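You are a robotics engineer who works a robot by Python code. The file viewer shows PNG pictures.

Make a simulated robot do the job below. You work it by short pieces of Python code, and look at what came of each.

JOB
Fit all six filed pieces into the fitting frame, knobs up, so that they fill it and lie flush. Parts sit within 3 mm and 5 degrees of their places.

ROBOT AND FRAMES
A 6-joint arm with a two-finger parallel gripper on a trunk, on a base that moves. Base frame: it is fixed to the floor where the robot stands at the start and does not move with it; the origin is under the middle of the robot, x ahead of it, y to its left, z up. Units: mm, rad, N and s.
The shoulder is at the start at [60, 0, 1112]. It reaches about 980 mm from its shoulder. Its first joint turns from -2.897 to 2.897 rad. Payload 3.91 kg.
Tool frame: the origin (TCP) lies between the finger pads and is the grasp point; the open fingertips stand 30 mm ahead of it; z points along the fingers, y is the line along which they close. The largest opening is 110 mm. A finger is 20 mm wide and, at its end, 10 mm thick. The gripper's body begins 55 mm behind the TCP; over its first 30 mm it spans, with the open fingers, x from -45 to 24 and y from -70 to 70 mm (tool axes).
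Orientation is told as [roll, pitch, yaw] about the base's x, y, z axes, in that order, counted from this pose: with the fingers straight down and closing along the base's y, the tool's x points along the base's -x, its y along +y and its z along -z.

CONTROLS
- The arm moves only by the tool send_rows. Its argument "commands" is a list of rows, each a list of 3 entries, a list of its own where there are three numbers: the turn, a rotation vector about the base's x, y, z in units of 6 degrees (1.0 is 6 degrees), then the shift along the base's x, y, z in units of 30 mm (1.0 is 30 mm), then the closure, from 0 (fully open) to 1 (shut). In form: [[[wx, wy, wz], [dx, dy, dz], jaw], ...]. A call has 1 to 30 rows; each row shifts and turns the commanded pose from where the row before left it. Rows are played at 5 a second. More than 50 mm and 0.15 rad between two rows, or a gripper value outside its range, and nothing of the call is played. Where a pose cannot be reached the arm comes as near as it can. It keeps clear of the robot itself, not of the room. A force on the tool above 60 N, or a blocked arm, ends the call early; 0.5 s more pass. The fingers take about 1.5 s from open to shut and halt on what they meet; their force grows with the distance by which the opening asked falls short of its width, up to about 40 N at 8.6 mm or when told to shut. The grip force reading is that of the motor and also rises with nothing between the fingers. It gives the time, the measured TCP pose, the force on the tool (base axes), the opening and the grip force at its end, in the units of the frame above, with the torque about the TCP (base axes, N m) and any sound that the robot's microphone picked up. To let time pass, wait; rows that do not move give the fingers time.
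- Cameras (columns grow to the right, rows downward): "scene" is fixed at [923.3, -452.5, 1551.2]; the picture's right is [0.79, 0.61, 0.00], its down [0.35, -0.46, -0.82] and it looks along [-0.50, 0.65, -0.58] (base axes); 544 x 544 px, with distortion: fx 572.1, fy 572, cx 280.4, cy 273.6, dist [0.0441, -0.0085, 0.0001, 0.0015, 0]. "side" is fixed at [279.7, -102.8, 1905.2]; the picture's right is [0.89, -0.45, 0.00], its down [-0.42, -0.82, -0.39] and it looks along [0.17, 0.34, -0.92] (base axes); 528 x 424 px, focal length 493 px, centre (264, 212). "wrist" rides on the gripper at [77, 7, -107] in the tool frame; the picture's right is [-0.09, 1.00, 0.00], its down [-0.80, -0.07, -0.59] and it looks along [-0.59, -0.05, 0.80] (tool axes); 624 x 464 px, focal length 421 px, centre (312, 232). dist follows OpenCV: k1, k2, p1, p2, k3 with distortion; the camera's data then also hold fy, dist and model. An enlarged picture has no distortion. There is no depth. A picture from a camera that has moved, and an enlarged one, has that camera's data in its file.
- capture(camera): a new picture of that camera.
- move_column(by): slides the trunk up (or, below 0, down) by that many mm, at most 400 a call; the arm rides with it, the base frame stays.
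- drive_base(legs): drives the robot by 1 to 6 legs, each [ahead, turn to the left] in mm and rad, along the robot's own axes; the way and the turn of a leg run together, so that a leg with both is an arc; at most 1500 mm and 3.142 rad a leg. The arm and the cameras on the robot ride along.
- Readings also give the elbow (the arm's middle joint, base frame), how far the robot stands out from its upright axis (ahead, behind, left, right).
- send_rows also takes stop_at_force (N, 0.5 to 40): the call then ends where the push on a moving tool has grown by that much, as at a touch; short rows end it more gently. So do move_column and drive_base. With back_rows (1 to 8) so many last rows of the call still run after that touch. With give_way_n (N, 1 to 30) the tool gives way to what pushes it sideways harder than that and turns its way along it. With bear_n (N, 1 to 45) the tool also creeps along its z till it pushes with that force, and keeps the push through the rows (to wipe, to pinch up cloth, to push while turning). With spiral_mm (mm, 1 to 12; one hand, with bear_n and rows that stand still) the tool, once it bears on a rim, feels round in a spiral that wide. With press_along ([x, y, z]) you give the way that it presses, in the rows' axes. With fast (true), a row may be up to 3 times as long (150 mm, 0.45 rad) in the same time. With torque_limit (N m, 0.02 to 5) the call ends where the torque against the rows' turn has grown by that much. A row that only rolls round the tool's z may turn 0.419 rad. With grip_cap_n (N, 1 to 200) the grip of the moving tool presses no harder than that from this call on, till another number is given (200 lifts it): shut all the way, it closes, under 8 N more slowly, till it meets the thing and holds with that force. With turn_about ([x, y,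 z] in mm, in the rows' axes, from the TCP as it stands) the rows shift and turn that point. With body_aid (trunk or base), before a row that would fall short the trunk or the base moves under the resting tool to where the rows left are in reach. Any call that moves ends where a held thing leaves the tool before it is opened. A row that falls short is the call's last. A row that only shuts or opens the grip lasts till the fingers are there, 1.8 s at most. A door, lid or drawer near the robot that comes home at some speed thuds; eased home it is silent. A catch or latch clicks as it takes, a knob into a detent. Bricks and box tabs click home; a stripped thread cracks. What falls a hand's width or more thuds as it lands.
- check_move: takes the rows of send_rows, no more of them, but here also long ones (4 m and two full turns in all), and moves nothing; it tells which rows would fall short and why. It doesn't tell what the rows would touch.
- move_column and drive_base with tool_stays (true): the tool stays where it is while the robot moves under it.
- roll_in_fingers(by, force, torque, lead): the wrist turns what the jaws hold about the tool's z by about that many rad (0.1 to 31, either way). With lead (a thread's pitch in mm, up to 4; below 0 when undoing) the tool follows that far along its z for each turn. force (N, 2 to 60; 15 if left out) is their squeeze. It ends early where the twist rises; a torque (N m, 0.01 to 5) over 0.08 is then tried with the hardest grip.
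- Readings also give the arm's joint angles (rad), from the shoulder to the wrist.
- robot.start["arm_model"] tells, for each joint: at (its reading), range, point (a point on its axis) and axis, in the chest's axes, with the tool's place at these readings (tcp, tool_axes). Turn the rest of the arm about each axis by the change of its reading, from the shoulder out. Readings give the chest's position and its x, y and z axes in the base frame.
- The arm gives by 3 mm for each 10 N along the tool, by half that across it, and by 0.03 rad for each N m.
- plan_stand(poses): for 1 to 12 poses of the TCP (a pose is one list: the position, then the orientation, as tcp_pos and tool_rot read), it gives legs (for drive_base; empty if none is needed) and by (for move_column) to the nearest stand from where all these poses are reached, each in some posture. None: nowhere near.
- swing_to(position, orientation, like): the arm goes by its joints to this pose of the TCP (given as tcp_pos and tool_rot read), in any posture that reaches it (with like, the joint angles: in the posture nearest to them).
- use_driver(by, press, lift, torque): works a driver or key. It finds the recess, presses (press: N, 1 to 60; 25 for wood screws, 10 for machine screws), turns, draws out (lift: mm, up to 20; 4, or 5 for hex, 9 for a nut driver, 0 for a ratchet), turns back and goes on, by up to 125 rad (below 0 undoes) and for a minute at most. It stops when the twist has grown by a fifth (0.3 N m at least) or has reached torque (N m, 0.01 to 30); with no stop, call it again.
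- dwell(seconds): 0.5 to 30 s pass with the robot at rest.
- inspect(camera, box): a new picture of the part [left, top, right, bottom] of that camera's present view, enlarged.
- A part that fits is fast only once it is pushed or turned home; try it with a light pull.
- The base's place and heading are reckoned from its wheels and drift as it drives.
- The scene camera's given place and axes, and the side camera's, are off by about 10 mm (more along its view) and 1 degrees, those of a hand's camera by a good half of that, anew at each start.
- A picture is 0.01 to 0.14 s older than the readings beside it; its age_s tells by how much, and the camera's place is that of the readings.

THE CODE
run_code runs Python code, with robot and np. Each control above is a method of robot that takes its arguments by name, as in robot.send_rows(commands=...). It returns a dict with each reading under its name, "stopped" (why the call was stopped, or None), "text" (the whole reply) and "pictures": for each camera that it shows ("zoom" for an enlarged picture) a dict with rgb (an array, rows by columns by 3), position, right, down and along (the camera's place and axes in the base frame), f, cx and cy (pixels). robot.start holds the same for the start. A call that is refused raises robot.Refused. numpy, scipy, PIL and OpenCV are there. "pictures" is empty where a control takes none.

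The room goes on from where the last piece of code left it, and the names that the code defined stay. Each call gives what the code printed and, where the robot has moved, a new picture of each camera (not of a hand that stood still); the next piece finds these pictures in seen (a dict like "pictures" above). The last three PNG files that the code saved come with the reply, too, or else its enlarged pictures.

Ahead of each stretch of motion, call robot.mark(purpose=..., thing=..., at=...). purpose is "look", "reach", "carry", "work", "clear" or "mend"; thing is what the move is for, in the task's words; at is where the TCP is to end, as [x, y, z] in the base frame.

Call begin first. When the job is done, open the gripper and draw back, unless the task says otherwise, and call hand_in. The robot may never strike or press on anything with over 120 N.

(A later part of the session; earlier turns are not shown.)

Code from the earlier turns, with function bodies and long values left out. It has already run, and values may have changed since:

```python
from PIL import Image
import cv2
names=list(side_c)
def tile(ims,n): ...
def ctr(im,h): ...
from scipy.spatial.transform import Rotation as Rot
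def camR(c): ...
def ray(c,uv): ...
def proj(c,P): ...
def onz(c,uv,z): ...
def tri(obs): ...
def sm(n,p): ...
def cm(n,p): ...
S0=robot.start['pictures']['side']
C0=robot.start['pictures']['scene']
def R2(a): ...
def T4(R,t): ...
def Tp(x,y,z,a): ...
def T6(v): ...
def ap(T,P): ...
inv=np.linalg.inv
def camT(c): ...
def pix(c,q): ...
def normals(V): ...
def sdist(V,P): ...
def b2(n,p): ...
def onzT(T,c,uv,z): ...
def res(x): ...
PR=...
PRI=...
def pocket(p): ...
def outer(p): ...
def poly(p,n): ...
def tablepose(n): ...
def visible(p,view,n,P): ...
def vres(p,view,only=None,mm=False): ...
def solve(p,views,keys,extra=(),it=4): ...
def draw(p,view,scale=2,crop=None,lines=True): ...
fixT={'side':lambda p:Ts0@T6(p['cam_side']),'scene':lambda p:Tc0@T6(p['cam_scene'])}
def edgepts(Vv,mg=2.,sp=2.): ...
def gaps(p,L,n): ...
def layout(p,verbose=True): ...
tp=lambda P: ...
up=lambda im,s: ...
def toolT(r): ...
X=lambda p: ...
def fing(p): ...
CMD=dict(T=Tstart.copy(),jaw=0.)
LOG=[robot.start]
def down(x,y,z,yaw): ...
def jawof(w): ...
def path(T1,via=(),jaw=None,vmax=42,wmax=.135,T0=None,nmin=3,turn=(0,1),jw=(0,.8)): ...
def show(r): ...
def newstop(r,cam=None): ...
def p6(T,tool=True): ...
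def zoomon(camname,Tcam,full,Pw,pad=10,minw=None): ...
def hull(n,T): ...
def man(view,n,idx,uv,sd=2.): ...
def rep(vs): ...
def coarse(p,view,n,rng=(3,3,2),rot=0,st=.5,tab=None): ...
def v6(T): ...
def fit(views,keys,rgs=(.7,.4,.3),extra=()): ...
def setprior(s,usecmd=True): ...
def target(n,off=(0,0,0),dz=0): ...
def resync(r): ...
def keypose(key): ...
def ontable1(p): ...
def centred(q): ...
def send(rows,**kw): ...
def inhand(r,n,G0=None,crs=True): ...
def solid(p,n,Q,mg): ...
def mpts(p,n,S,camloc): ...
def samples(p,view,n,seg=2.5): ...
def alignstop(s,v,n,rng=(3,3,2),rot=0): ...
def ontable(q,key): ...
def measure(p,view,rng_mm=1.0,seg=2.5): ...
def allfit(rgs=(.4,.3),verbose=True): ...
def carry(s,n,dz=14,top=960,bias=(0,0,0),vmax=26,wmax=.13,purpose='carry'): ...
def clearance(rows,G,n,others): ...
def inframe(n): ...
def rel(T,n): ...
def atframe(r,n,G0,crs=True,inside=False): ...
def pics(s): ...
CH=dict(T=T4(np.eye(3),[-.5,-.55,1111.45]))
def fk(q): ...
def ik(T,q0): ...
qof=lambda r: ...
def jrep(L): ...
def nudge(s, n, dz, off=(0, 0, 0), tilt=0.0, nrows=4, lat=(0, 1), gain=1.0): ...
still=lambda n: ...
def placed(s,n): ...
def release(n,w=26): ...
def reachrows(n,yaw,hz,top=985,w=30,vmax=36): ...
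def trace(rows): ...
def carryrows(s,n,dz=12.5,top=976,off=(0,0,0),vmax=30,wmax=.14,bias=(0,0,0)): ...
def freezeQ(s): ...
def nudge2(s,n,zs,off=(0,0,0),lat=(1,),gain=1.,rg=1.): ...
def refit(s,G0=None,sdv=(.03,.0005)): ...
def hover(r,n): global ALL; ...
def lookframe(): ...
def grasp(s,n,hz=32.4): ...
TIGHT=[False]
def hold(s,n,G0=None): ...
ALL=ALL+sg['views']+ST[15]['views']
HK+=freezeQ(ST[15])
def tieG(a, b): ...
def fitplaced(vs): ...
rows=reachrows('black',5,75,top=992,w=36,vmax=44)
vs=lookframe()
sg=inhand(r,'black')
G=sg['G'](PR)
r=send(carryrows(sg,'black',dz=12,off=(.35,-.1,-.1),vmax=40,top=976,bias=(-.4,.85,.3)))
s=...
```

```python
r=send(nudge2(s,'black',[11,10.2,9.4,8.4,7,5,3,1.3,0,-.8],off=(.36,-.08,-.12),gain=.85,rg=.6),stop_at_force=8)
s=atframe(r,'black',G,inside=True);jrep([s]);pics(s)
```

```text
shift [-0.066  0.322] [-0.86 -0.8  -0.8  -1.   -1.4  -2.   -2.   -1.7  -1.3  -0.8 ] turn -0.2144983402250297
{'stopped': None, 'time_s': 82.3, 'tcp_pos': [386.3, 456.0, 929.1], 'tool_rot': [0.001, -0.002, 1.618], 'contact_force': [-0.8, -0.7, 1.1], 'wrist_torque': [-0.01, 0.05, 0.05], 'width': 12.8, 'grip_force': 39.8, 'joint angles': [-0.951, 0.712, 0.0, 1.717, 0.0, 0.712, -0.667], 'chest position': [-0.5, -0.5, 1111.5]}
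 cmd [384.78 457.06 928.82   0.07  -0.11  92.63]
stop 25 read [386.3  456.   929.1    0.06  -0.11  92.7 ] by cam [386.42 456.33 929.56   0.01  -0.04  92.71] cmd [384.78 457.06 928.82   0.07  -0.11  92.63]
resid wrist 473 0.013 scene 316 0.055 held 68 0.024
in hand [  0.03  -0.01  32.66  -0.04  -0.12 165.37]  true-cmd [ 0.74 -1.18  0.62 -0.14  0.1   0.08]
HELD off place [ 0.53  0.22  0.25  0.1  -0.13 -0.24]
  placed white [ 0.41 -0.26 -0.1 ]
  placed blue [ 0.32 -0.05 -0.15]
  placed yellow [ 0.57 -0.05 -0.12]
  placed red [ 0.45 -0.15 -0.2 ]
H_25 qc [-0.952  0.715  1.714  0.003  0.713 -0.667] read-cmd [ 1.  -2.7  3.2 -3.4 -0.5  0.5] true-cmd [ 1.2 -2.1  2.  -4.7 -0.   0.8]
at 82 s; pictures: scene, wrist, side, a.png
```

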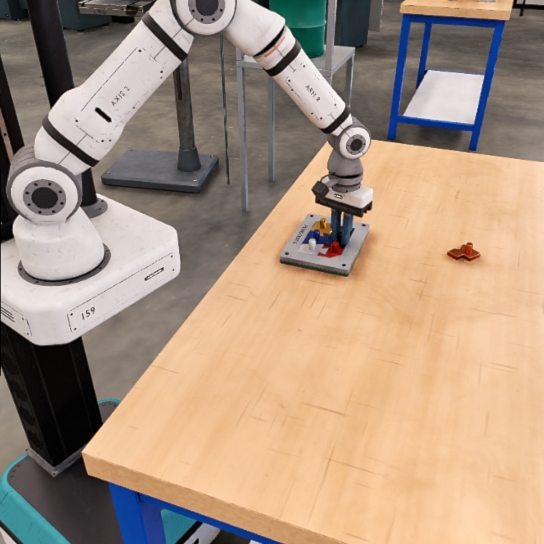

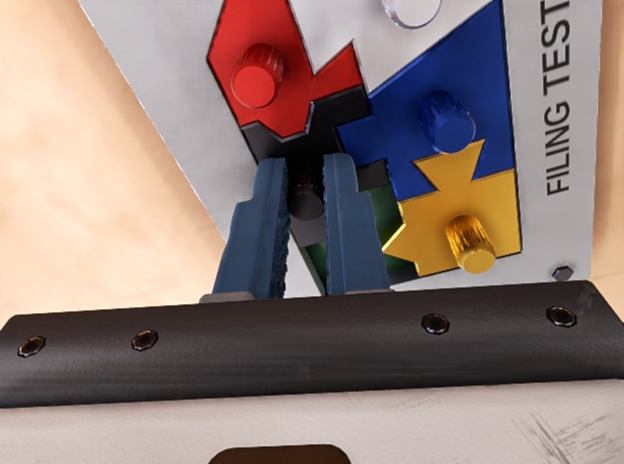

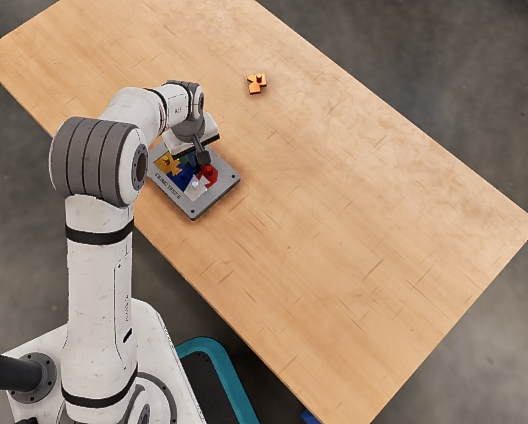

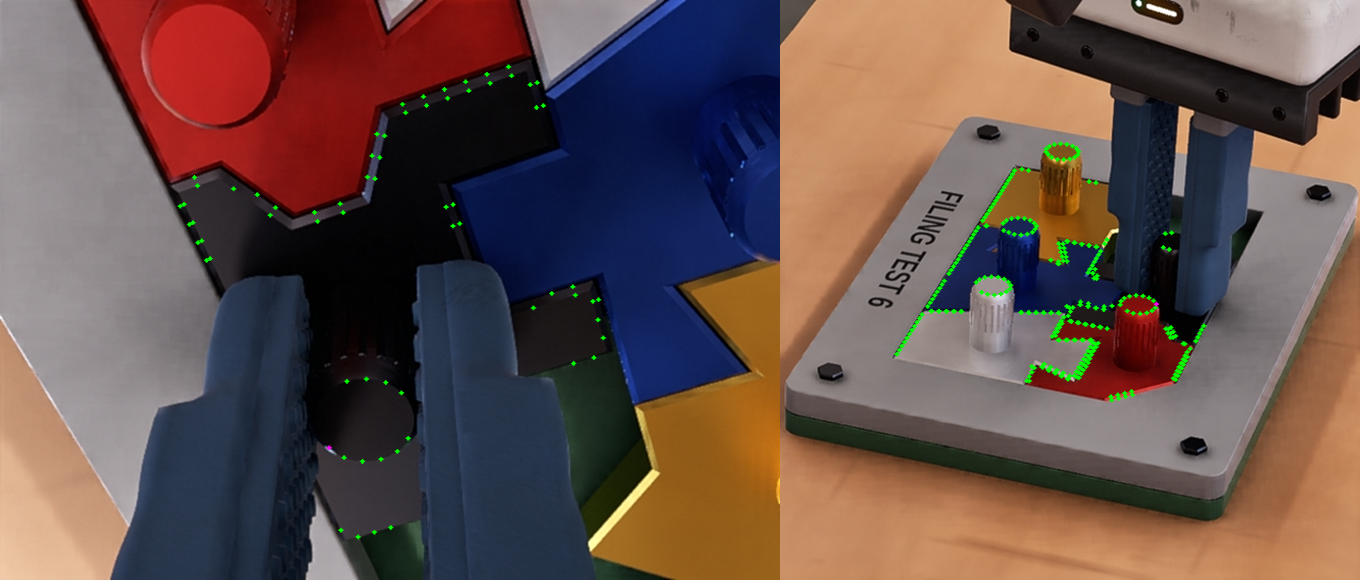

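```python
placed(s,'black')
Tsd,Tsc=fixT['side'](PR),fixT['scene'](PR);zt=PR['zp'][0]-9.2
def und(uv):
    Kk=np.array([[C0['f'],0,C0['cx']],[0,C0['fy'],C0['cy']],[0,0,1]]);return cv2.undistortPoints(np.array(uv,float).reshape(-1,1,2),Kk,C0['dist'],P=Kk).reshape(-1,2)
e=onzT(Tsd,S0,[(0,82),(302,401)],zt);tv=(e[0]-e[1])[:2];tv/=np.linalg.norm(tv);nv=np.array([tv[1],-tv[0]]);nt=lambda P:np.c_[P[:,:2]@nv,P[:,:2]@tv].round(0)
print('edge',nv,nt(e),'corner',nt(onzT(Tsc,C0,und([(83,452)]),zt)))
print('feet',nt(onzT(Tsd,S0,[(100,199),(106,194),(300,415),(306,409)],0)))
print('chest top (side)',onzT(Tsd,S0,[(127,297),(150,303),(5,357)],945))
for z in(850,870,890): print(z,'chest bottom (scene)',onzT(Tsc,C0,und([(45,346),(65,343),(180,272),(0,320)]),z).round(0).tolist())
for z in(200,250,300): print(z,'base',onzT(Tsd,S0,[(180,342),(203,337),(222,347),(240,385),(256,420)],z).round(0).tolist())
a=robot.inspect(camera='side',box=[0,250,330,424])['pictures']['zoom']
b=robot.inspect(camera='scene',box=[0,170,374,544])['pictures']['zoom']
Image.fromarray(up(a['rgb'],2)).save('a.png');Image.fromarray(up(b['rgb'],1.5)).save('b.png')
```

```text
edge [0.953 0.304] [[ 304.  847.]
 [ 304. -214.]] corner [[ 308. -333.]]
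feet [[ 333.  912.]
 [ 365.  913.]
 [ 326. -270.]
 [ 356. -271.]]
chest top (side) [[ 132.388  214.078  945.   ]
 [ 168.519  182.414  945.   ]
 [-114.026  210.531  945.   ]]
850 chest bottom (scene) [[125.0, -112.0, 850.0], [146.0, -85.0, 850.0], [144.0, 202.0, 850.0], [-6.0, -121.0, 850.0]]
870 chest bottom (scene) [[148.0, -122.0, 870.0], [168.0, -96.0, 870.0], [167.0, 183.0, 870.0], [21.0, -131.0, 870.0]]
890 chest bottom (scene) [[171.0, -132.0, 890.0], [191.0, -107.0, 890.0], [189.0, 164.0, 890.0], [48.0, -141.0, 890.0]]
200 base [[127.0, 232.0, 200.0], [203.0, 212.0, 200.0], [247.0, 153.0, 200.0], [248.0, 17.0, 200.0], [248.0, -102.0, 200.0]]
250 base [[131.0, 222.0, 250.0], [205.0, 203.0, 250.0], [248.0, 146.0, 250.0], [249.0, 13.0, 250.0], [249.0, -102.0, 250.0]]
300 base [[136.0, 213.0, 300.0], [207.0, 194.0, 300.0], [249.0, 138.0, 300.0], [250.0, 10.0, 300.0], [250.0, -102.0, 300.0]]
at 82 s; pictures: a.png, b.png
```

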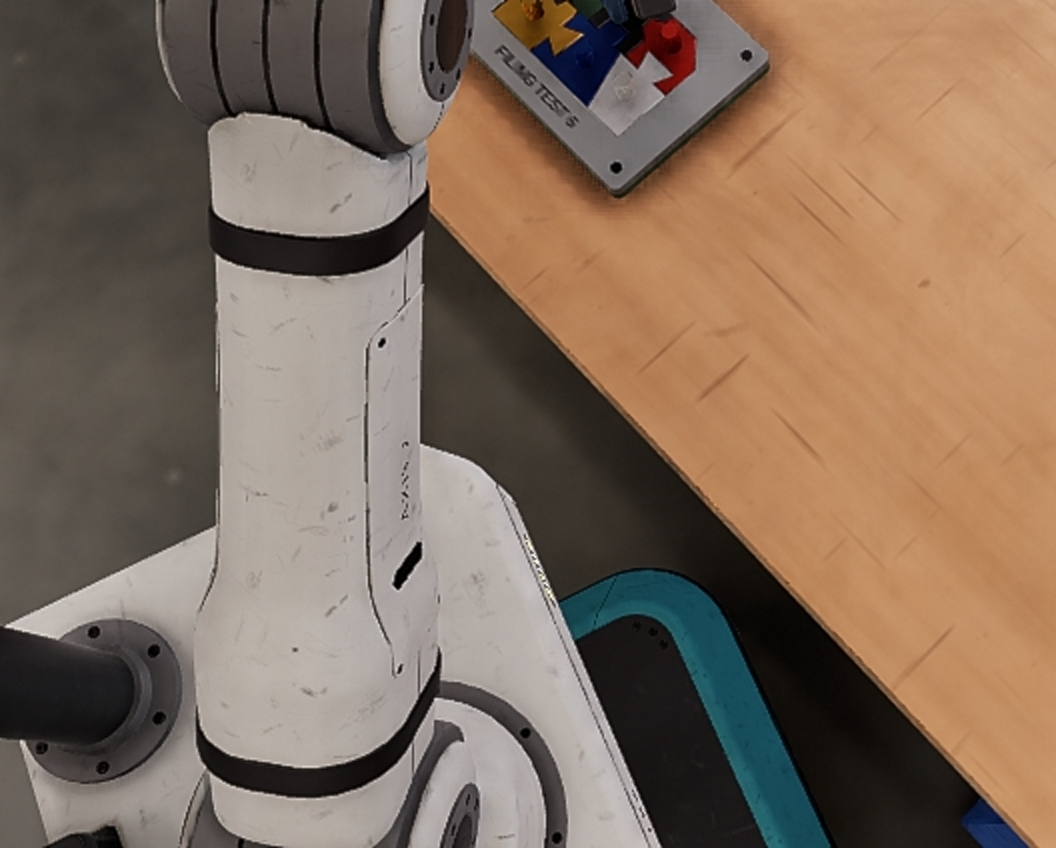

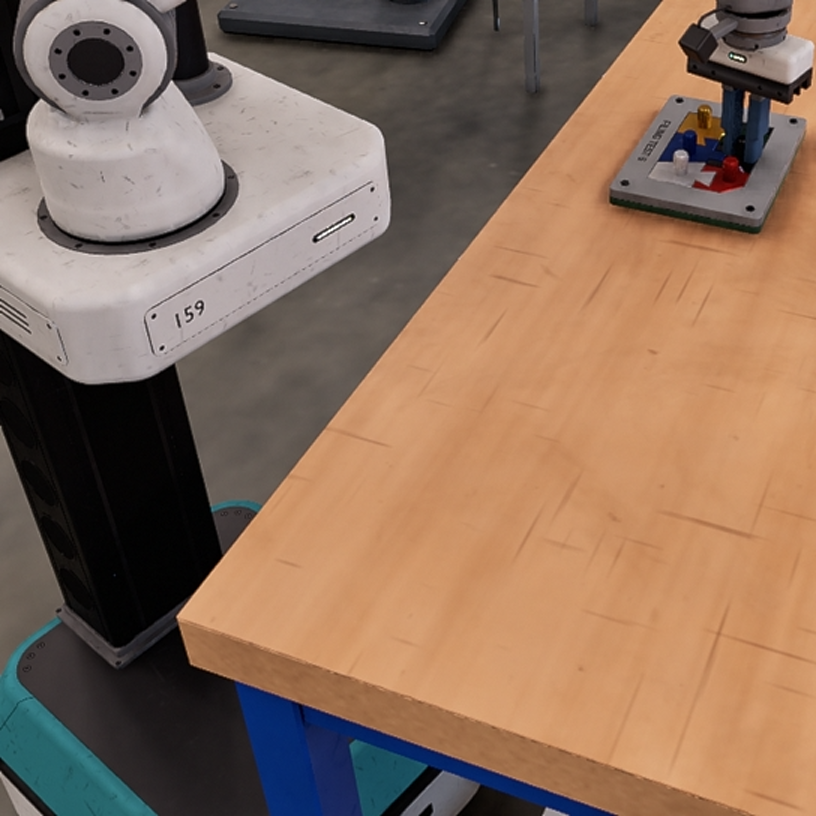

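```python
r=release('black')
k=PR['P_orange'];robot.mark(purpose='reach',thing='orange filed piece',at=[float(k[0]),float(k[1]),float(PR['zp'][0]+32.5)])
a_=CMD['T'][:3,3];T1=down(545,553,985,np.radians(60))
rows=path(T1,via=[np.r_[a_[:2],950],np.r_[a_[:2],988],[a_[0]+50,a_[1]+30,988]],turn=(.3,.95),vmax=34,jaw=jawof(36),jw=(.4,.6))
ck=robot.check_move(commands=rows)['text'];print(ck,trace(rows).round(0).tolist());assert 'every row' in ck
r=send(rows)
r=robot.drive_base(legs=[[70,0.6]],tool_stays=True);print(r['text'])
```

```text
{'stopped': None, 'time_s': 83.1, 'tcp_pos': [385.5, 457.0, 927.8], 'tool_rot': [0.001, -0.002, 1.618], 'contact_force': [0.5, 1.0, 0.0], 'mean force': [-0.41, -0.42, 0.55], 'wrist_torque': [-0.01, -0.01, 0.02], 'width': 26.0, 'grip_force': 0.0, 'joint angles': [-0.951, 0.714, 0.0, 1.716, 0.002, 0.71, -0.668], 'chest position': [-0.5, -0.5, 1111.4]}
 cmd [384.78 457.06 928.82   0.07  -0.11  92.63]
every row is in reach [[385.0, 457.0, 932.0], [385.0, 457.0, 943.0], [385.0, 457.0, 960.0], [390.0, 460.0, 982.0], [415.0, 475.0, 988.0], [443.0, 492.0, 988.0], [471.0, 509.0, 987.0], [498.0, 525.0, 986.0], [518.0, 537.0, 986.0], [533.0, 546.0, 985.0], [542.0, 551.0, 985.0], [545.0, 553.0, 985.0]]
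{'stopped': None, 'time_s': 85.8, 'tcp_pos': [544.8, 552.6, 985.0], 'tool_rot': [0.005, 0.005, 1.051], 'contact_force': [-0.6, 0.3, -0.5], 'wrist_torque': [0.0, 0.03, 0.0], 'width': 35.2, 'grip_force': 0.1, 'joint angles': [-0.85, 1.086, 0.0, 0.789, 0.002, 1.271, -0.201], 'chest position': [-0.3, -0.4, 1111.4]}
 cmd [545. 553. 985.   0.   0.  60.]
time_s: 91.5
tcp_pos: [542.5, 549.1, 985.6]
tool_rot: [0.001, 0.002, 1.054]
contact_force: [0.6, 0.2, 0.0]
wrist_torque: [0.02, -0.02, 0.01]
width: 35.2
grip_force: 0.1
joint angles: [-0.3, 0.859, 0.0, 1.241, 0.0, 1.045, -0.157]
elbow: [328.7, 286.5, 1342.4]
trunk travel left (down, up): [-537.0, 73.0]
robot x, y, heading: [81.4, -0.0, 0.595]
stands out: [749.0, 260.0, 263.0, 263.0]
chest position: [78.2, -4.6, 1111.8]
chest axes: [[0.8266, 0.5628, -0.0002], [-0.5628, 0.8266, 0.0], [0.0002, 0.0002, 1.0]]
at 92 s; pictures: scene, wrist, side
```

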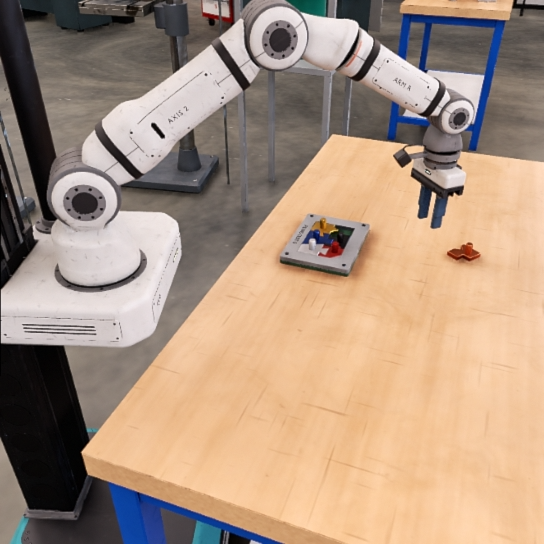

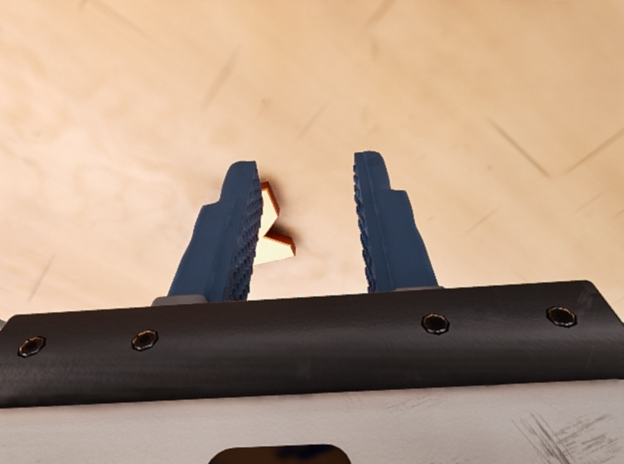

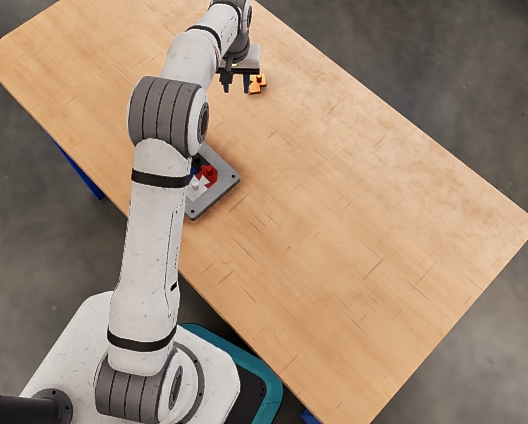

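```python
CMD['T']=toolT(r);LOG.append(r)
s=newstop(r);PRI[s['key']]=(np.zeros(6),np.r_[8,8,.8,.003,.003,.01])
c=zoomon('wrist',s['cam'](PR),s['full'],hull('orange',tablepose('orange')(PR)),pad=25)
v=dict(c=c,T=s['cam'],objs={'orange':tablepose('orange')},occ={('g',s['w'],2.):s['tool']},name='o')
print(alignstop(s,v,'orange',(12,12,0)));print(fit([v],[s['key']]));rep([v])
print(p6(s['tool'](PR))-p6(s['Tr']))
Image.fromarray(draw(PR,v,1.3)).save('a.png')
k=PR['P_orange'];d=s['tool'](PR)[:3,3]-s['Tr'][:3,3]
for z in(964,921): print(robot.check_move(commands=path(down(k[0]-d[0],k[1]-d[1],z,np.radians(60))))['text'])
vs=lookframe()
```

```text
stop 26 read [542.5  549.1  985.6    0.06   0.11  60.39] by cam [543.91 550.95 983.91  -0.02   0.07  60.39] cmd [542.5  549.1  985.6    0.06   0.11  60.39]
[4.  7.5 0.  0. ]
{'H_26': array([0.339, 0.295, 0.525, 0.003, 0.002, 0.001])}
  o orange 56 0.022 0.033
[-5.53  5.75  0.11  0.05  0.08  0.63]
every row is in reach
every row is in reach
at 92 s; pictures: scene, wrist, side, a.png, b.png
```

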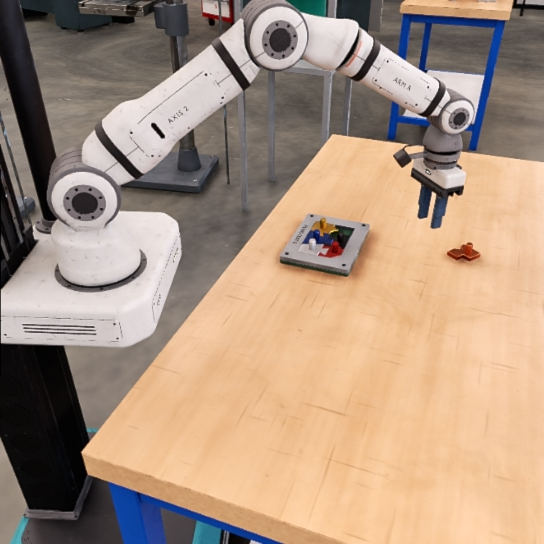

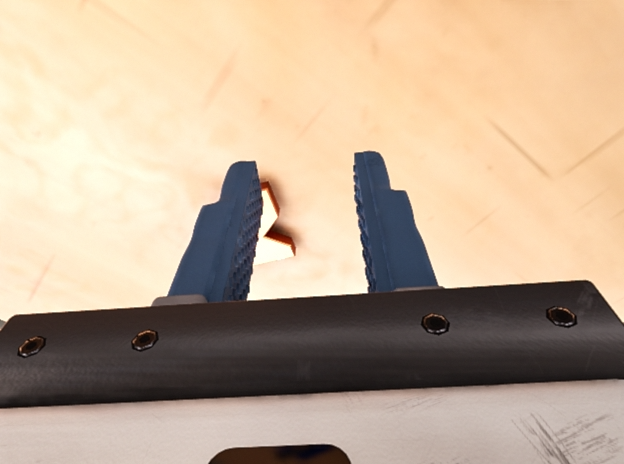

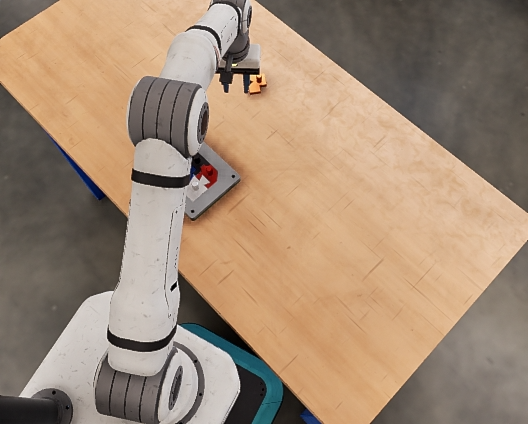

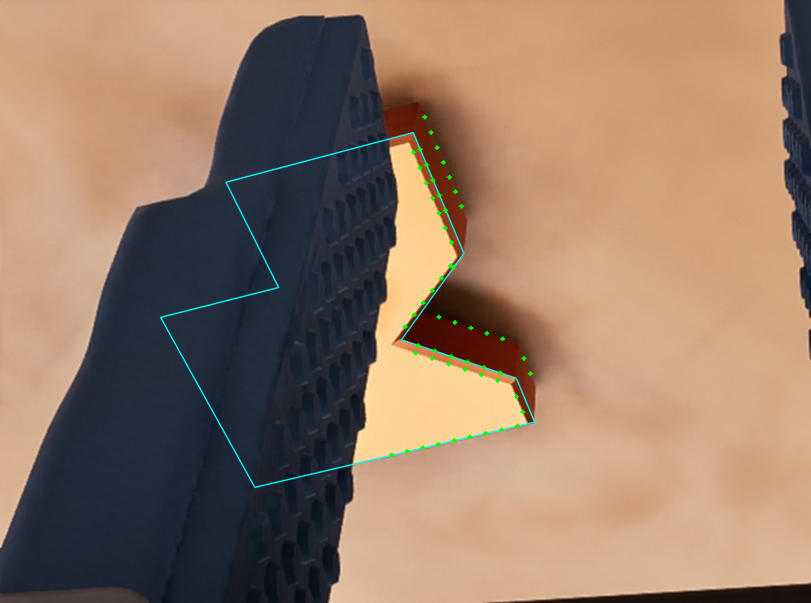

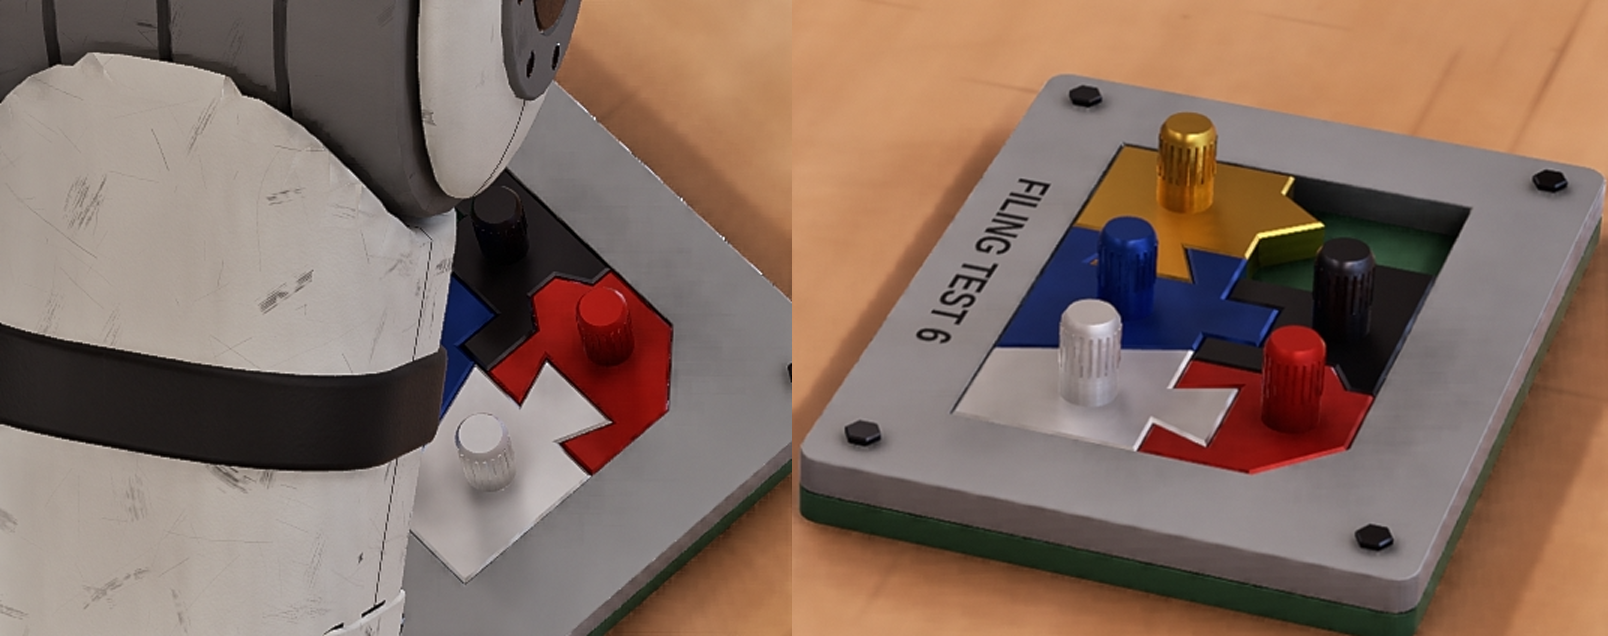

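```python
def setOD(true,read):
    yaw=np.radians(p6(true)[5]-p6(read)[5]);O=Tp(0,0,0,yaw);O[:2,3]=true[:2,3]-O[:2,:2]@read[:2,3];return O
Tm=s['Tr'].copy();Tm[:3,3]=(s['Tr'][:3,3]+s['Tcam'][:3,3])/2
OD=setOD(s['tool'](PR),Tm)
_toolT=toolT
def toolT(r): return OD@_toolT(r)
CMD['T']=OD@Tm
_newstop=newstop
def newstop(r,cam=None):
    s=_newstop(r,cam);s['Tcam']=OD@s['Tcam'];return s
def send(rows,**kw):
    Ri=OD[:3,:3].T
    r=robot.send_rows(commands=[[(Ri@w).tolist(),(Ri@d).tolist(),j] for w,d,j in rows],**kw);T=CMD['T'].copy()
    for w,d,j in rows:
        T[:3,:3]=Rot.from_rotvec(np.array(w)*np.radians(6)).as_matrix()@T[:3,:3];T[:3,3]+=np.array(d)*30
    if r['stopped']: T=toolT(r)
    CMD['T']=T;CMD['jaw']=rows[-1][2];r['cmd']=T.copy();LOG.append(r);show(r)
    print(' cmd',p6(T))
    return r
CH['T']=OD@T4(np.array(r['chest axes']).T,r['chest position'])
k=PR['P_orange'];T1=down(k[0],k[1],PR['zp'][0]+72,np.radians(61))
r=send(path(T1,via=[(k[0]-8,k[1]-4,975)],vmax=24))
s=newstop(r);setprior(s);PRI[s['key']]=(PRI[s['key']][0],np.r_[3,3,.8,.003,.003,.006])
c=zoomon('wrist',s['cam'](PR),s['full'],hull('orange',tablepose('orange')(PR)),pad=12)
v=dict(c=c,T=s['cam'],objs={'orange':tablepose('orange')},occ={('g',s['w']):s['tool']},name='hovorange');s['views']=[v]
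print(alignstop(s,v,'orange',(4,4,2)));fit([v],[s['key']])
ALL=ALL+[v];HK.append(s['key']);allfit((.5,.3),False);rep([v])
print('true-cmd',p6(s['tool'](PR))-p6(s['cmd']),'true-read',p6(s['tool'](PR))-p6(s['Tr']),'piece in tool',p6(inv(s['tool'](PR))@tablepose('orange')(PR)))
Image.fromarray(draw(PR,v,1.3,lines=False)).save('a.png')
```

```text
{'stopped': None, 'time_s': 93.3, 'tcp_pos': [623.9, 593.2, 961.4], 'tool_rot': [0.002, 0.005, 1.057], 'contact_force': [-0.1, -0.3, -0.2], 'wrist_torque': [-0.02, 0.01, 0.02], 'width': 35.2, 'grip_force': 0.0, 'joint angles': [-0.248, 1.18, 0.0, 0.66, 0.0, 1.304, -0.208], 'chest position': [78.5, -4.8, 1111.9]}
 cmd [617.47 598.62 960.71   0.     0.    61.  ]
stop 27 read [617.19 598.91 961.4    0.11   0.29  61.19] by cam [624.95 593.96 960.77   0.03   0.17  60.55] cmd [617.47 598.62 960.71   0.     0.    61.  ]
[0. 0. 0. 0.]
gap frame, pieces [0.304 0.314] rms 0.029150774845873098
orange [-47.19   28.743] [0.32 0.28 0.22 0.3  0.38 0.32 0.27 0.3  0.3 ] turn 35.0 [617.481 598.587]
red [42.543 29.888] [0.28 0.3  0.31 0.31 0.29 0.34 0.36 0.29 0.31 0.34 0.27 0.33 0.33] turn 139.7 [744.178 301.052]
black [-1.162 29.891] [0.38 0.3  0.22 0.29 0.34 0.31 0.29 0.36 0.34 0.33 0.33 0.32 0.28 0.33] turn 87.7 [762.08  151.598]
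yellow [-47.169 -22.984] [0.33 0.3  0.3  0.27 0.3  0.32 0.34 0.33 0.29 0.34 0.31] turn 65.2 [701.794   3.086]
white [ 48.281 -18.424] [0.32 0.26 0.32 0.3  0.31 0.31 0.3  0.28] turn -41.3 [384.598 312.152]
blue [  8.066 -21.831] [0.29 0.34 0.28 0.33 0.34 0.32 0.33 0.28 0.32 0.33 0.33 0.32] turn 111.5 [360.575 203.07 ]
fit s 22.80252742767334
  hovorange orange 145 0.014 0.037
true-cmd [-0.19  0.39  0.44  0.03  0.26  0.29] true-read [ 0.09  0.1  -0.25 -0.08 -0.03  0.1 ] piece in tool [ -0.05  -0.42  72.45  -0.08   0.24 168.69]
at 93 s; pictures: scene, wrist, side, a.png
```

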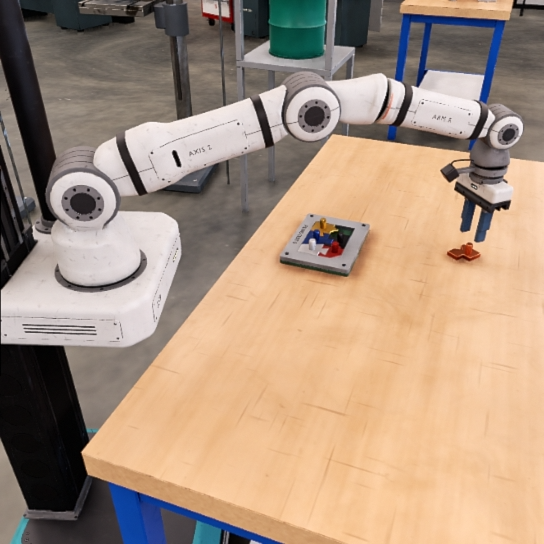

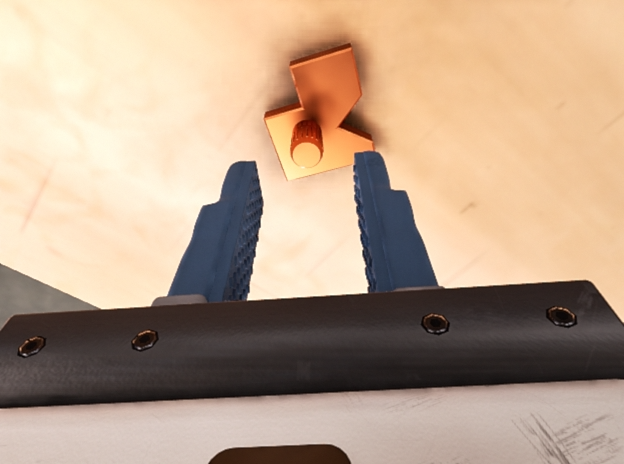

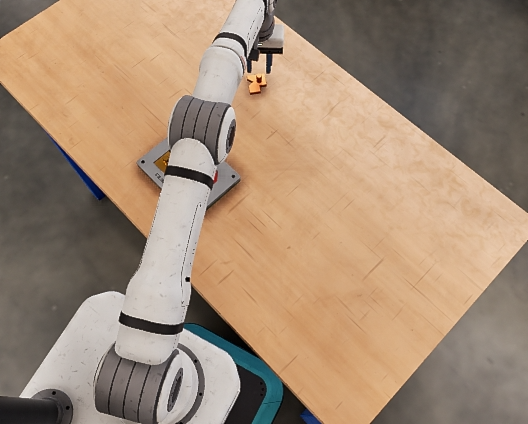

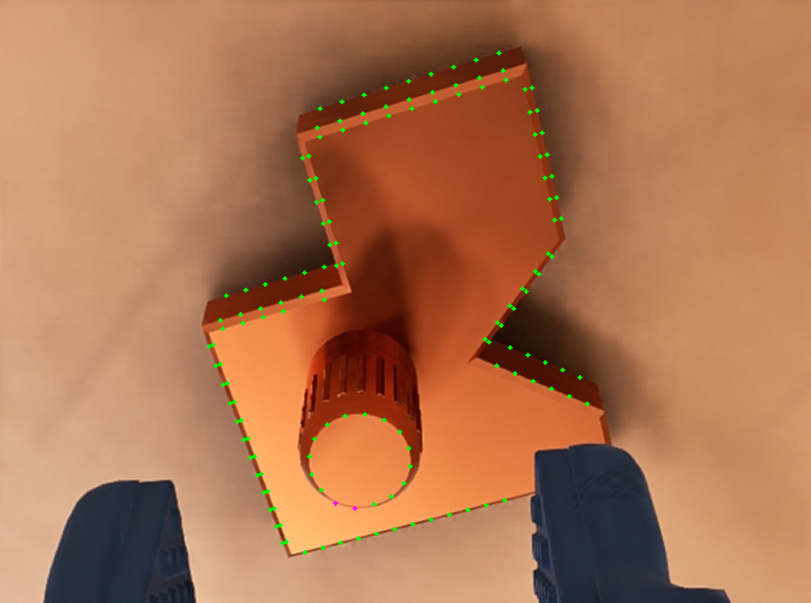

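```python
TIGHT[0]=False
r=grasp(s,'orange',32.8);sg=inhand(r,'orange');G=sg['G'](PR)
assert 12<r['width']<14.5 and abs(G[0,3])<2.5
r=send(carryrows(sg,'orange',dz=12.3,off=(.4,0,-.1),vmax=34,top=970,bias=(0,0,.3)))
TIGHT[0]=True
if not r['stopped']:
    s=atframe(r,'orange',G);jrep([s]);pics(s)
```

```text
{'stopped': None, 'time_s': 95.0, 'tcp_pos': [623.9, 593.7, 923.8], 'tool_rot': [-0.001, -0.003, 1.056], 'contact_force': [0.0, 0.7, 0.5], 'mean force': [0.0, -0.01, 0.21], 'wrist_torque': [-0.03, -0.01, -0.01], 'width': 13.0, 'grip_force': 40.1, 'joint angles': [-0.248, 1.211, 0.0, 0.7, -0.002, 1.225, -0.208], 'chest position': [78.4, -5.0, 1111.9]}
 cmd [617.58 598.39 921.28   0.     0.    61.  ]
stop 28 read [617.18 599.41 923.8   -0.06  -0.17  61.13] by cam [623.92 592.97 923.65  -0.2   -0.09  60.68] cmd [617.58 598.39 921.28   0.     0.    61.  ]
in hand [ -0.1    0.05  34.82   0.25  -0.13 168.56]
  heldH_28 orange 103 0.018 0.044
18 [178.1, 178.1, 176.6, 163.0, 141.5, 115.7, 86.9, 59.5, 36.6, 28.5, 18.7, 12.2, 9.1, 8.0, 7.9, 5.4, 3.6, 2.4]
every row is in reach
{'stopped': None, 'time_s': 98.9, 'tcp_pos': [376.1, 496.5, 943.0], 'tool_rot': [-0.005, -0.001, 1.661], 'contact_force': [-0.3, 0.3, -2.1], 'wrist_torque': [0.04, 0.0, 0.02], 'width': 13.0, 'grip_force': 39.9, 'joint angles': [-0.482, 0.628, 0.0, 1.831, -0.003, 0.679, -0.574], 'chest position': [78.4, -4.9, 1111.8]}
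 cmd [370.26 499.24 943.95  -0.22  -0.18  96.05]
stop 29 read [370.47 499.49 943.    -0.29  -0.06  95.8 ] by cam [376.56 496.51 943.37  -0.29  -0.03  95.24] cmd [370.26 499.24 943.95  -0.22  -0.18  96.05]
resid wrist 367 0.023 scene 411 0.069 held 104 0.027
in hand [ -0.08   0.05  34.79   0.26  -0.14 168.55]  true-cmd [ 0.31  0.36  0.09 -0.09 -0.03 -0.19]
HELD off place [ 0.17  0.46 12.72  0.09 -0.   -0.28]
  placed white [ 0.42 -0.28 -0.09]
  placed blue [ 0.23 -0.06 -0.14]
  placed yellow [ 0.46 -0.11 -0.05]
  placed red [ 0.47 -0.16 -0.22]
  placed black [ 0.42  0.26 -0.27]
H_29 qc [-0.485  0.629  1.833 -0.003  0.675 -0.58 ] read-cmd [ 3.4 -1.4 -1.5 -0.3  4.1  6.3] true-cmd [-0.2  0.2 -0.7 -1.6 -0.7  4.6]
at 99 s; pictures: scene, wrist, side, a.png
```

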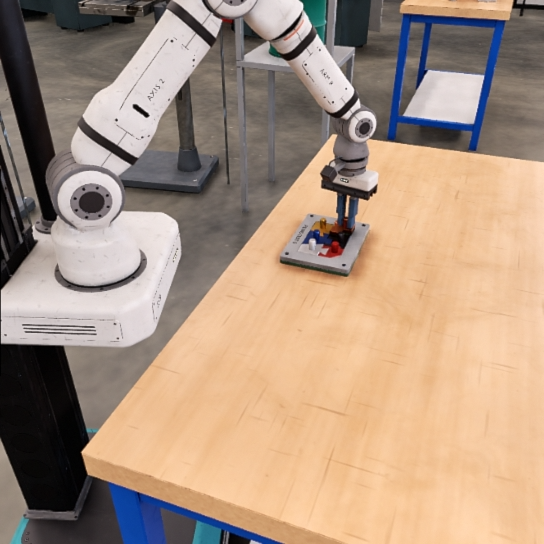

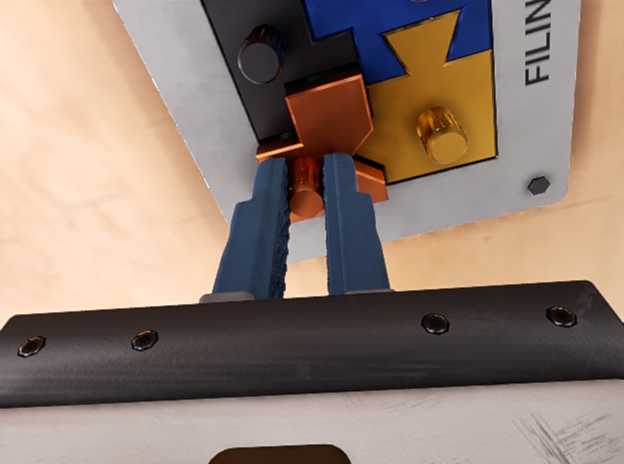

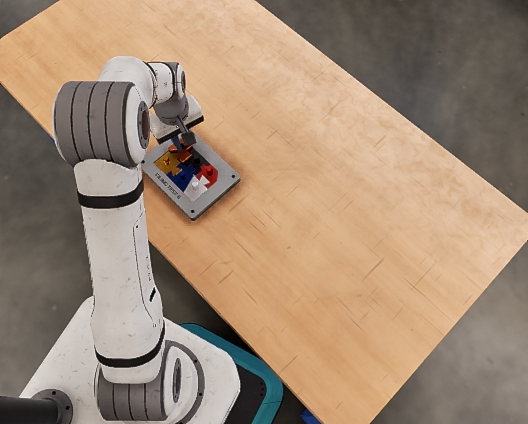

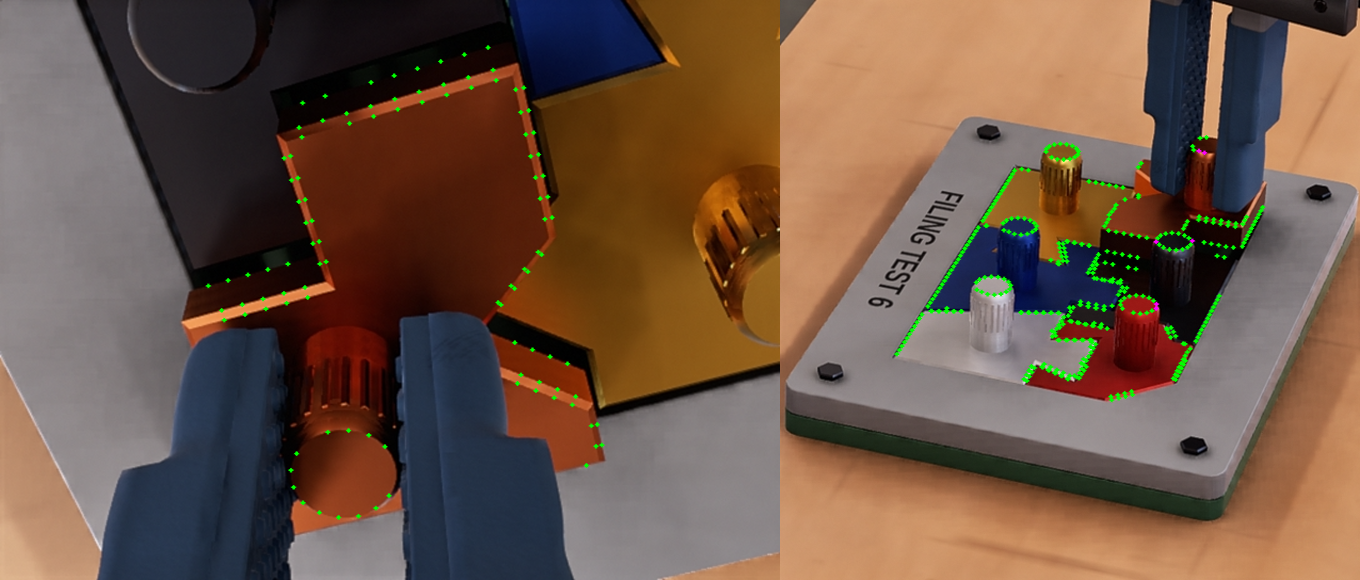

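```python
r=send(nudge2(s,'orange',[11.5,10.4,9.5,8.4,7,5,3,1.3,0,-.8],off=(.3,.08,-.15),gain=.85,rg=0),stop_at_force=8)
s=atframe(r,'orange',G,inside=True);jrep([s]);pics(s)
```

```text
shift [-0.281 -0.209] [-1.22 -1.1  -0.9  -1.1  -1.4  -2.   -2.   -1.7  -1.3  -0.8 ] turn 0.0
{'stopped': None, 'time_s': 101.1, 'tcp_pos': [375.1, 497.6, 931.7], 'tool_rot': [-0.004, -0.001, 1.663], 'contact_force': [-1.2, -0.9, -0.2], 'wrist_torque': [0.02, 0.01, 0.07], 'width': 13.0, 'grip_force': 40.0, 'joint angles': [-0.483, 0.651, 0.0, 1.834, -0.002, 0.653, -0.576], 'chest position': [77.7, -5.0, 1111.1]}
 cmd [369.98 499.04 930.43  -0.22  -0.18  96.05]
stop 30 read [369.46 500.58 931.7   -0.23  -0.06  95.91] by cam [376.26 496.89 931.6   -0.22  -0.13  95.29] cmd [369.98 499.04 930.43  -0.22  -0.18  96.05]
resid wrist 387 0.018 scene 409 0.064 held 82 0.023
in hand [ -0.08   0.04  34.83   0.25  -0.13 168.53]  true-cmd [ 0.15  0.79  1.3   0.05 -0.04 -0.15]
HELD off place [-0.21  0.03  0.37 -0.04  0.06 -0.23]
  placed white [ 0.42 -0.28 -0.09]
  placed blue [ 0.25 -0.05 -0.13]
  placed yellow [ 0.32 -0.24  0.19]
  placed red [ 0.46 -0.18 -0.19]
  placed black [ 0.44  0.28 -0.23]
H_30 qc [-0.486  0.653  1.836 -0.003  0.647 -0.58 ] read-cmd [ 2.7 -2.2 -2.3  0.8  5.7  3.9] true-cmd [ 0.1 -1.1 -2.9  2.2  3.8  0.8]
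at 101 s; pictures: scene, wrist, side, a.png
```

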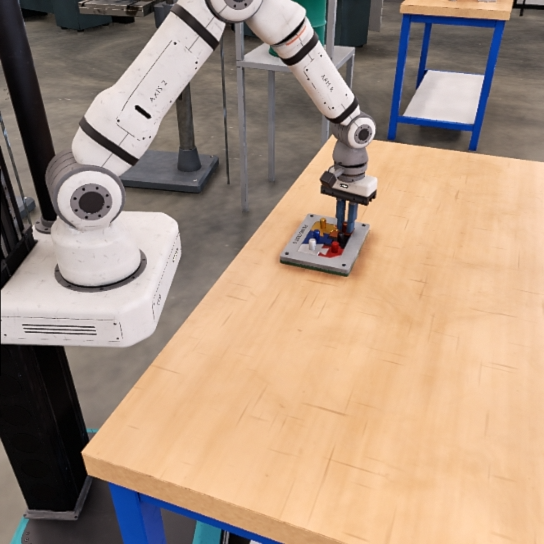

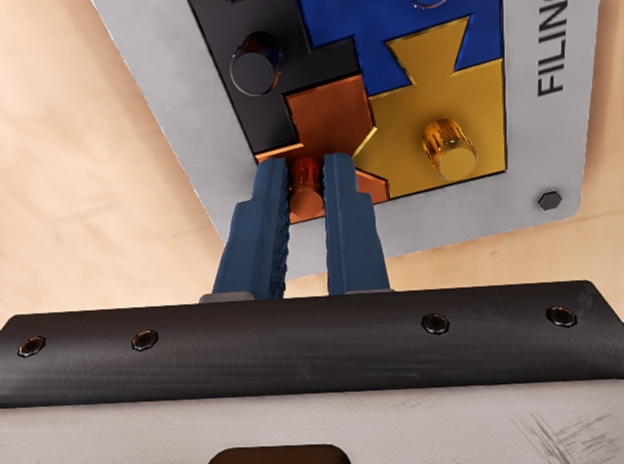

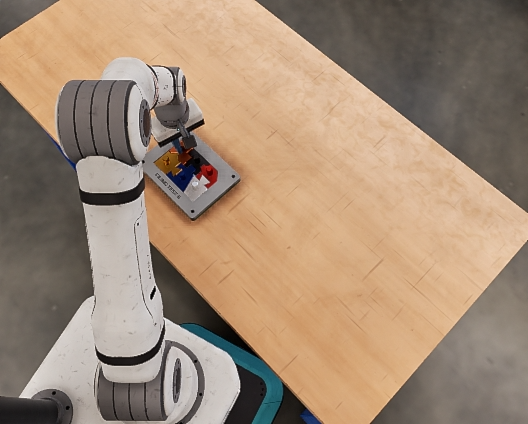

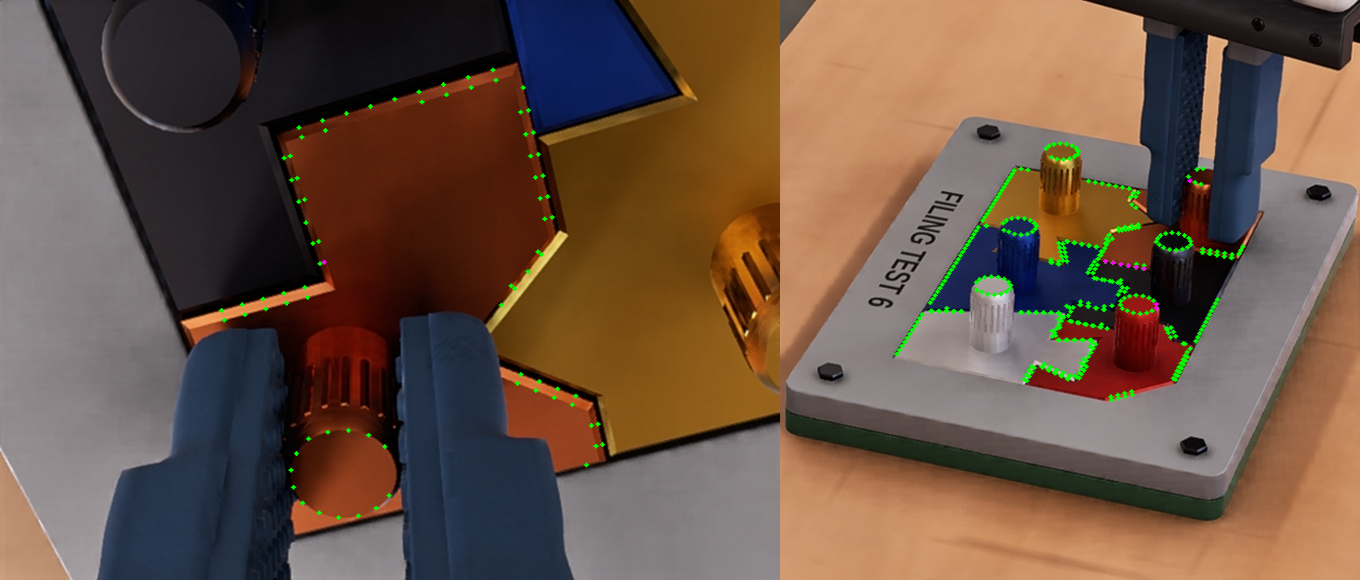

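```python
placed(s,'orange')
T1=CMD['T'].copy();T1[:3,3]+=[0,0,130]
robot.mark(purpose='clear',thing='orange filed piece',at=[float(a) for a in T1[:3,3]])
r=send([[[0,0,0],[0,0,0],jawof(26)]]);r=send(path(T1,vmax=32))
s=newstop(r);setprior(s);PRI[s['key']]=(PRI[s['key']][0],np.r_[1,1,1,.004,.004,.004])
fr={'frame':tablepose('frame'),'outer':tablepose('frame')};occ={('g',s['w']):s['tool']}
for m in names: PR['E_'+m]=np.zeros(6);PRI['E_'+m]=(np.zeros(6),np.r_[2,2,2,.03,.03,.03])
ob={m:(lambda m:lambda p:inframe(m)(p)@T6(p['E_'+m]))(m) for m in names}
c=zoomon('wrist',s['cam'](PR),s['full'],hull('outer',tablepose('frame')(PR)),pad=4)
vw=dict(c=c,T=s['cam'],objs={**fr,**ob},occ=occ,nobottom=tuple(names),name='wrist')
v0=dict(c=c,T=s['cam'],objs={'white':ob['white']},occ=occ,nobottom=tuple(names),name='w')
alignstop(s,v0,'white',(2.5,2.5,1));fit([vw],[s['key']],(1.2,.7,.4))
cs=zoomon('scene',fixT['scene'](PR),C0,hull('frame',tablepose('frame')(PR)),pad=8)
vsn=dict(c=cs,T=fixT['scene'],objs={**ob,'outer':fr['outer']},occ={'frame':fr['frame']},nobottom=tuple(names),name='scene')
fit([vw,vsn],[s['key']]+['E_'+m for m in names],(.7,.4))
for m in names: print(m,'du dv dz tilt tilt yaw',rel(ob[m](PR),m))
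rep([vsn])
Image.fromarray(up(c['rgb'],1.6)).save('a.png');Image.fromarray(up(cs['rgb'],1.7)).save('b.png')
```

```text
{'stopped': None, 'time_s': 101.7, 'tcp_pos': [375.3, 497.8, 931.5], 'tool_rot': [-0.005, -0.001, 1.663], 'contact_force': [-0.5, -0.5, -0.9], 'mean force': [-0.15, -0.23, -0.21], 'wrist_torque': [-0.01, -0.03, -0.03], 'width': 26.1, 'grip_force': 0.1, 'joint angles': [-0.483, 0.651, 0.0, 1.834, -0.002, 0.653, -0.576], 'chest position': [77.7, -4.9, 1111.1]}
 cmd [369.98 499.04 930.43  -0.22  -0.18  96.05]
{'stopped': None, 'time_s': 103.5, 'tcp_pos': [374.1, 496.3, 1061.3], 'tool_rot': [-0.005, -0.001, 1.663], 'contact_force': [0.3, 0.8, 1.0], 'wrist_torque': [0.01, 0.0, 0.05], 'width': 26.1, 'grip_force': 0.0, 'joint angles': [-0.483, 0.449, 0.0, 1.759, -0.002, 0.93, -0.576], 'chest position': [77.7, -4.8, 1111.0]}
 cmd [ 369.98  499.04 1060.43   -0.22   -0.18   96.05]
stop 31 read [ 368.47  499.27 1061.3    -0.29   -0.06   95.91] by cam [ 375.6   496.74 1060.96   -0.24   -0.1    95.22] cmd [ 369.98  499.04 1060.43   -0.22   -0.18   96.05]
orange du dv dz tilt tilt yaw [ 0.94  0.44  0.99  0.18  0.28 -0.26]
red du dv dz tilt tilt yaw [ 3.68  0.22  2.19 -0.7  -0.31  0.01]
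black du dv dz tilt tilt yaw [ 0.67  0.44  0.42 -0.01  0.44 -0.58]
yellow du dv dz tilt tilt yaw [ 1.24 -0.06  0.64  0.16 -0.24 -0.  ]
white du dv dz tilt tilt yaw [ 0.12 -0.37  0.02 -0.1   0.02 -0.05]
blue du dv dz tilt tilt yaw [ 1.14  0.14  0.71  0.01 -0.14  0.05]
  scene orange 81 0.082 0.111
  scene red 94 0.079 0.143
  scene black 78 0.087 0.128
  scene yellow 78 0.065 0.086
  scene white 76 0.017 0.052
  scene blue 82 0.042 0.065
  scene outer 60 0.039 0.061
at 104 s; pictures: scene, wrist, side, a.png, b.png
```

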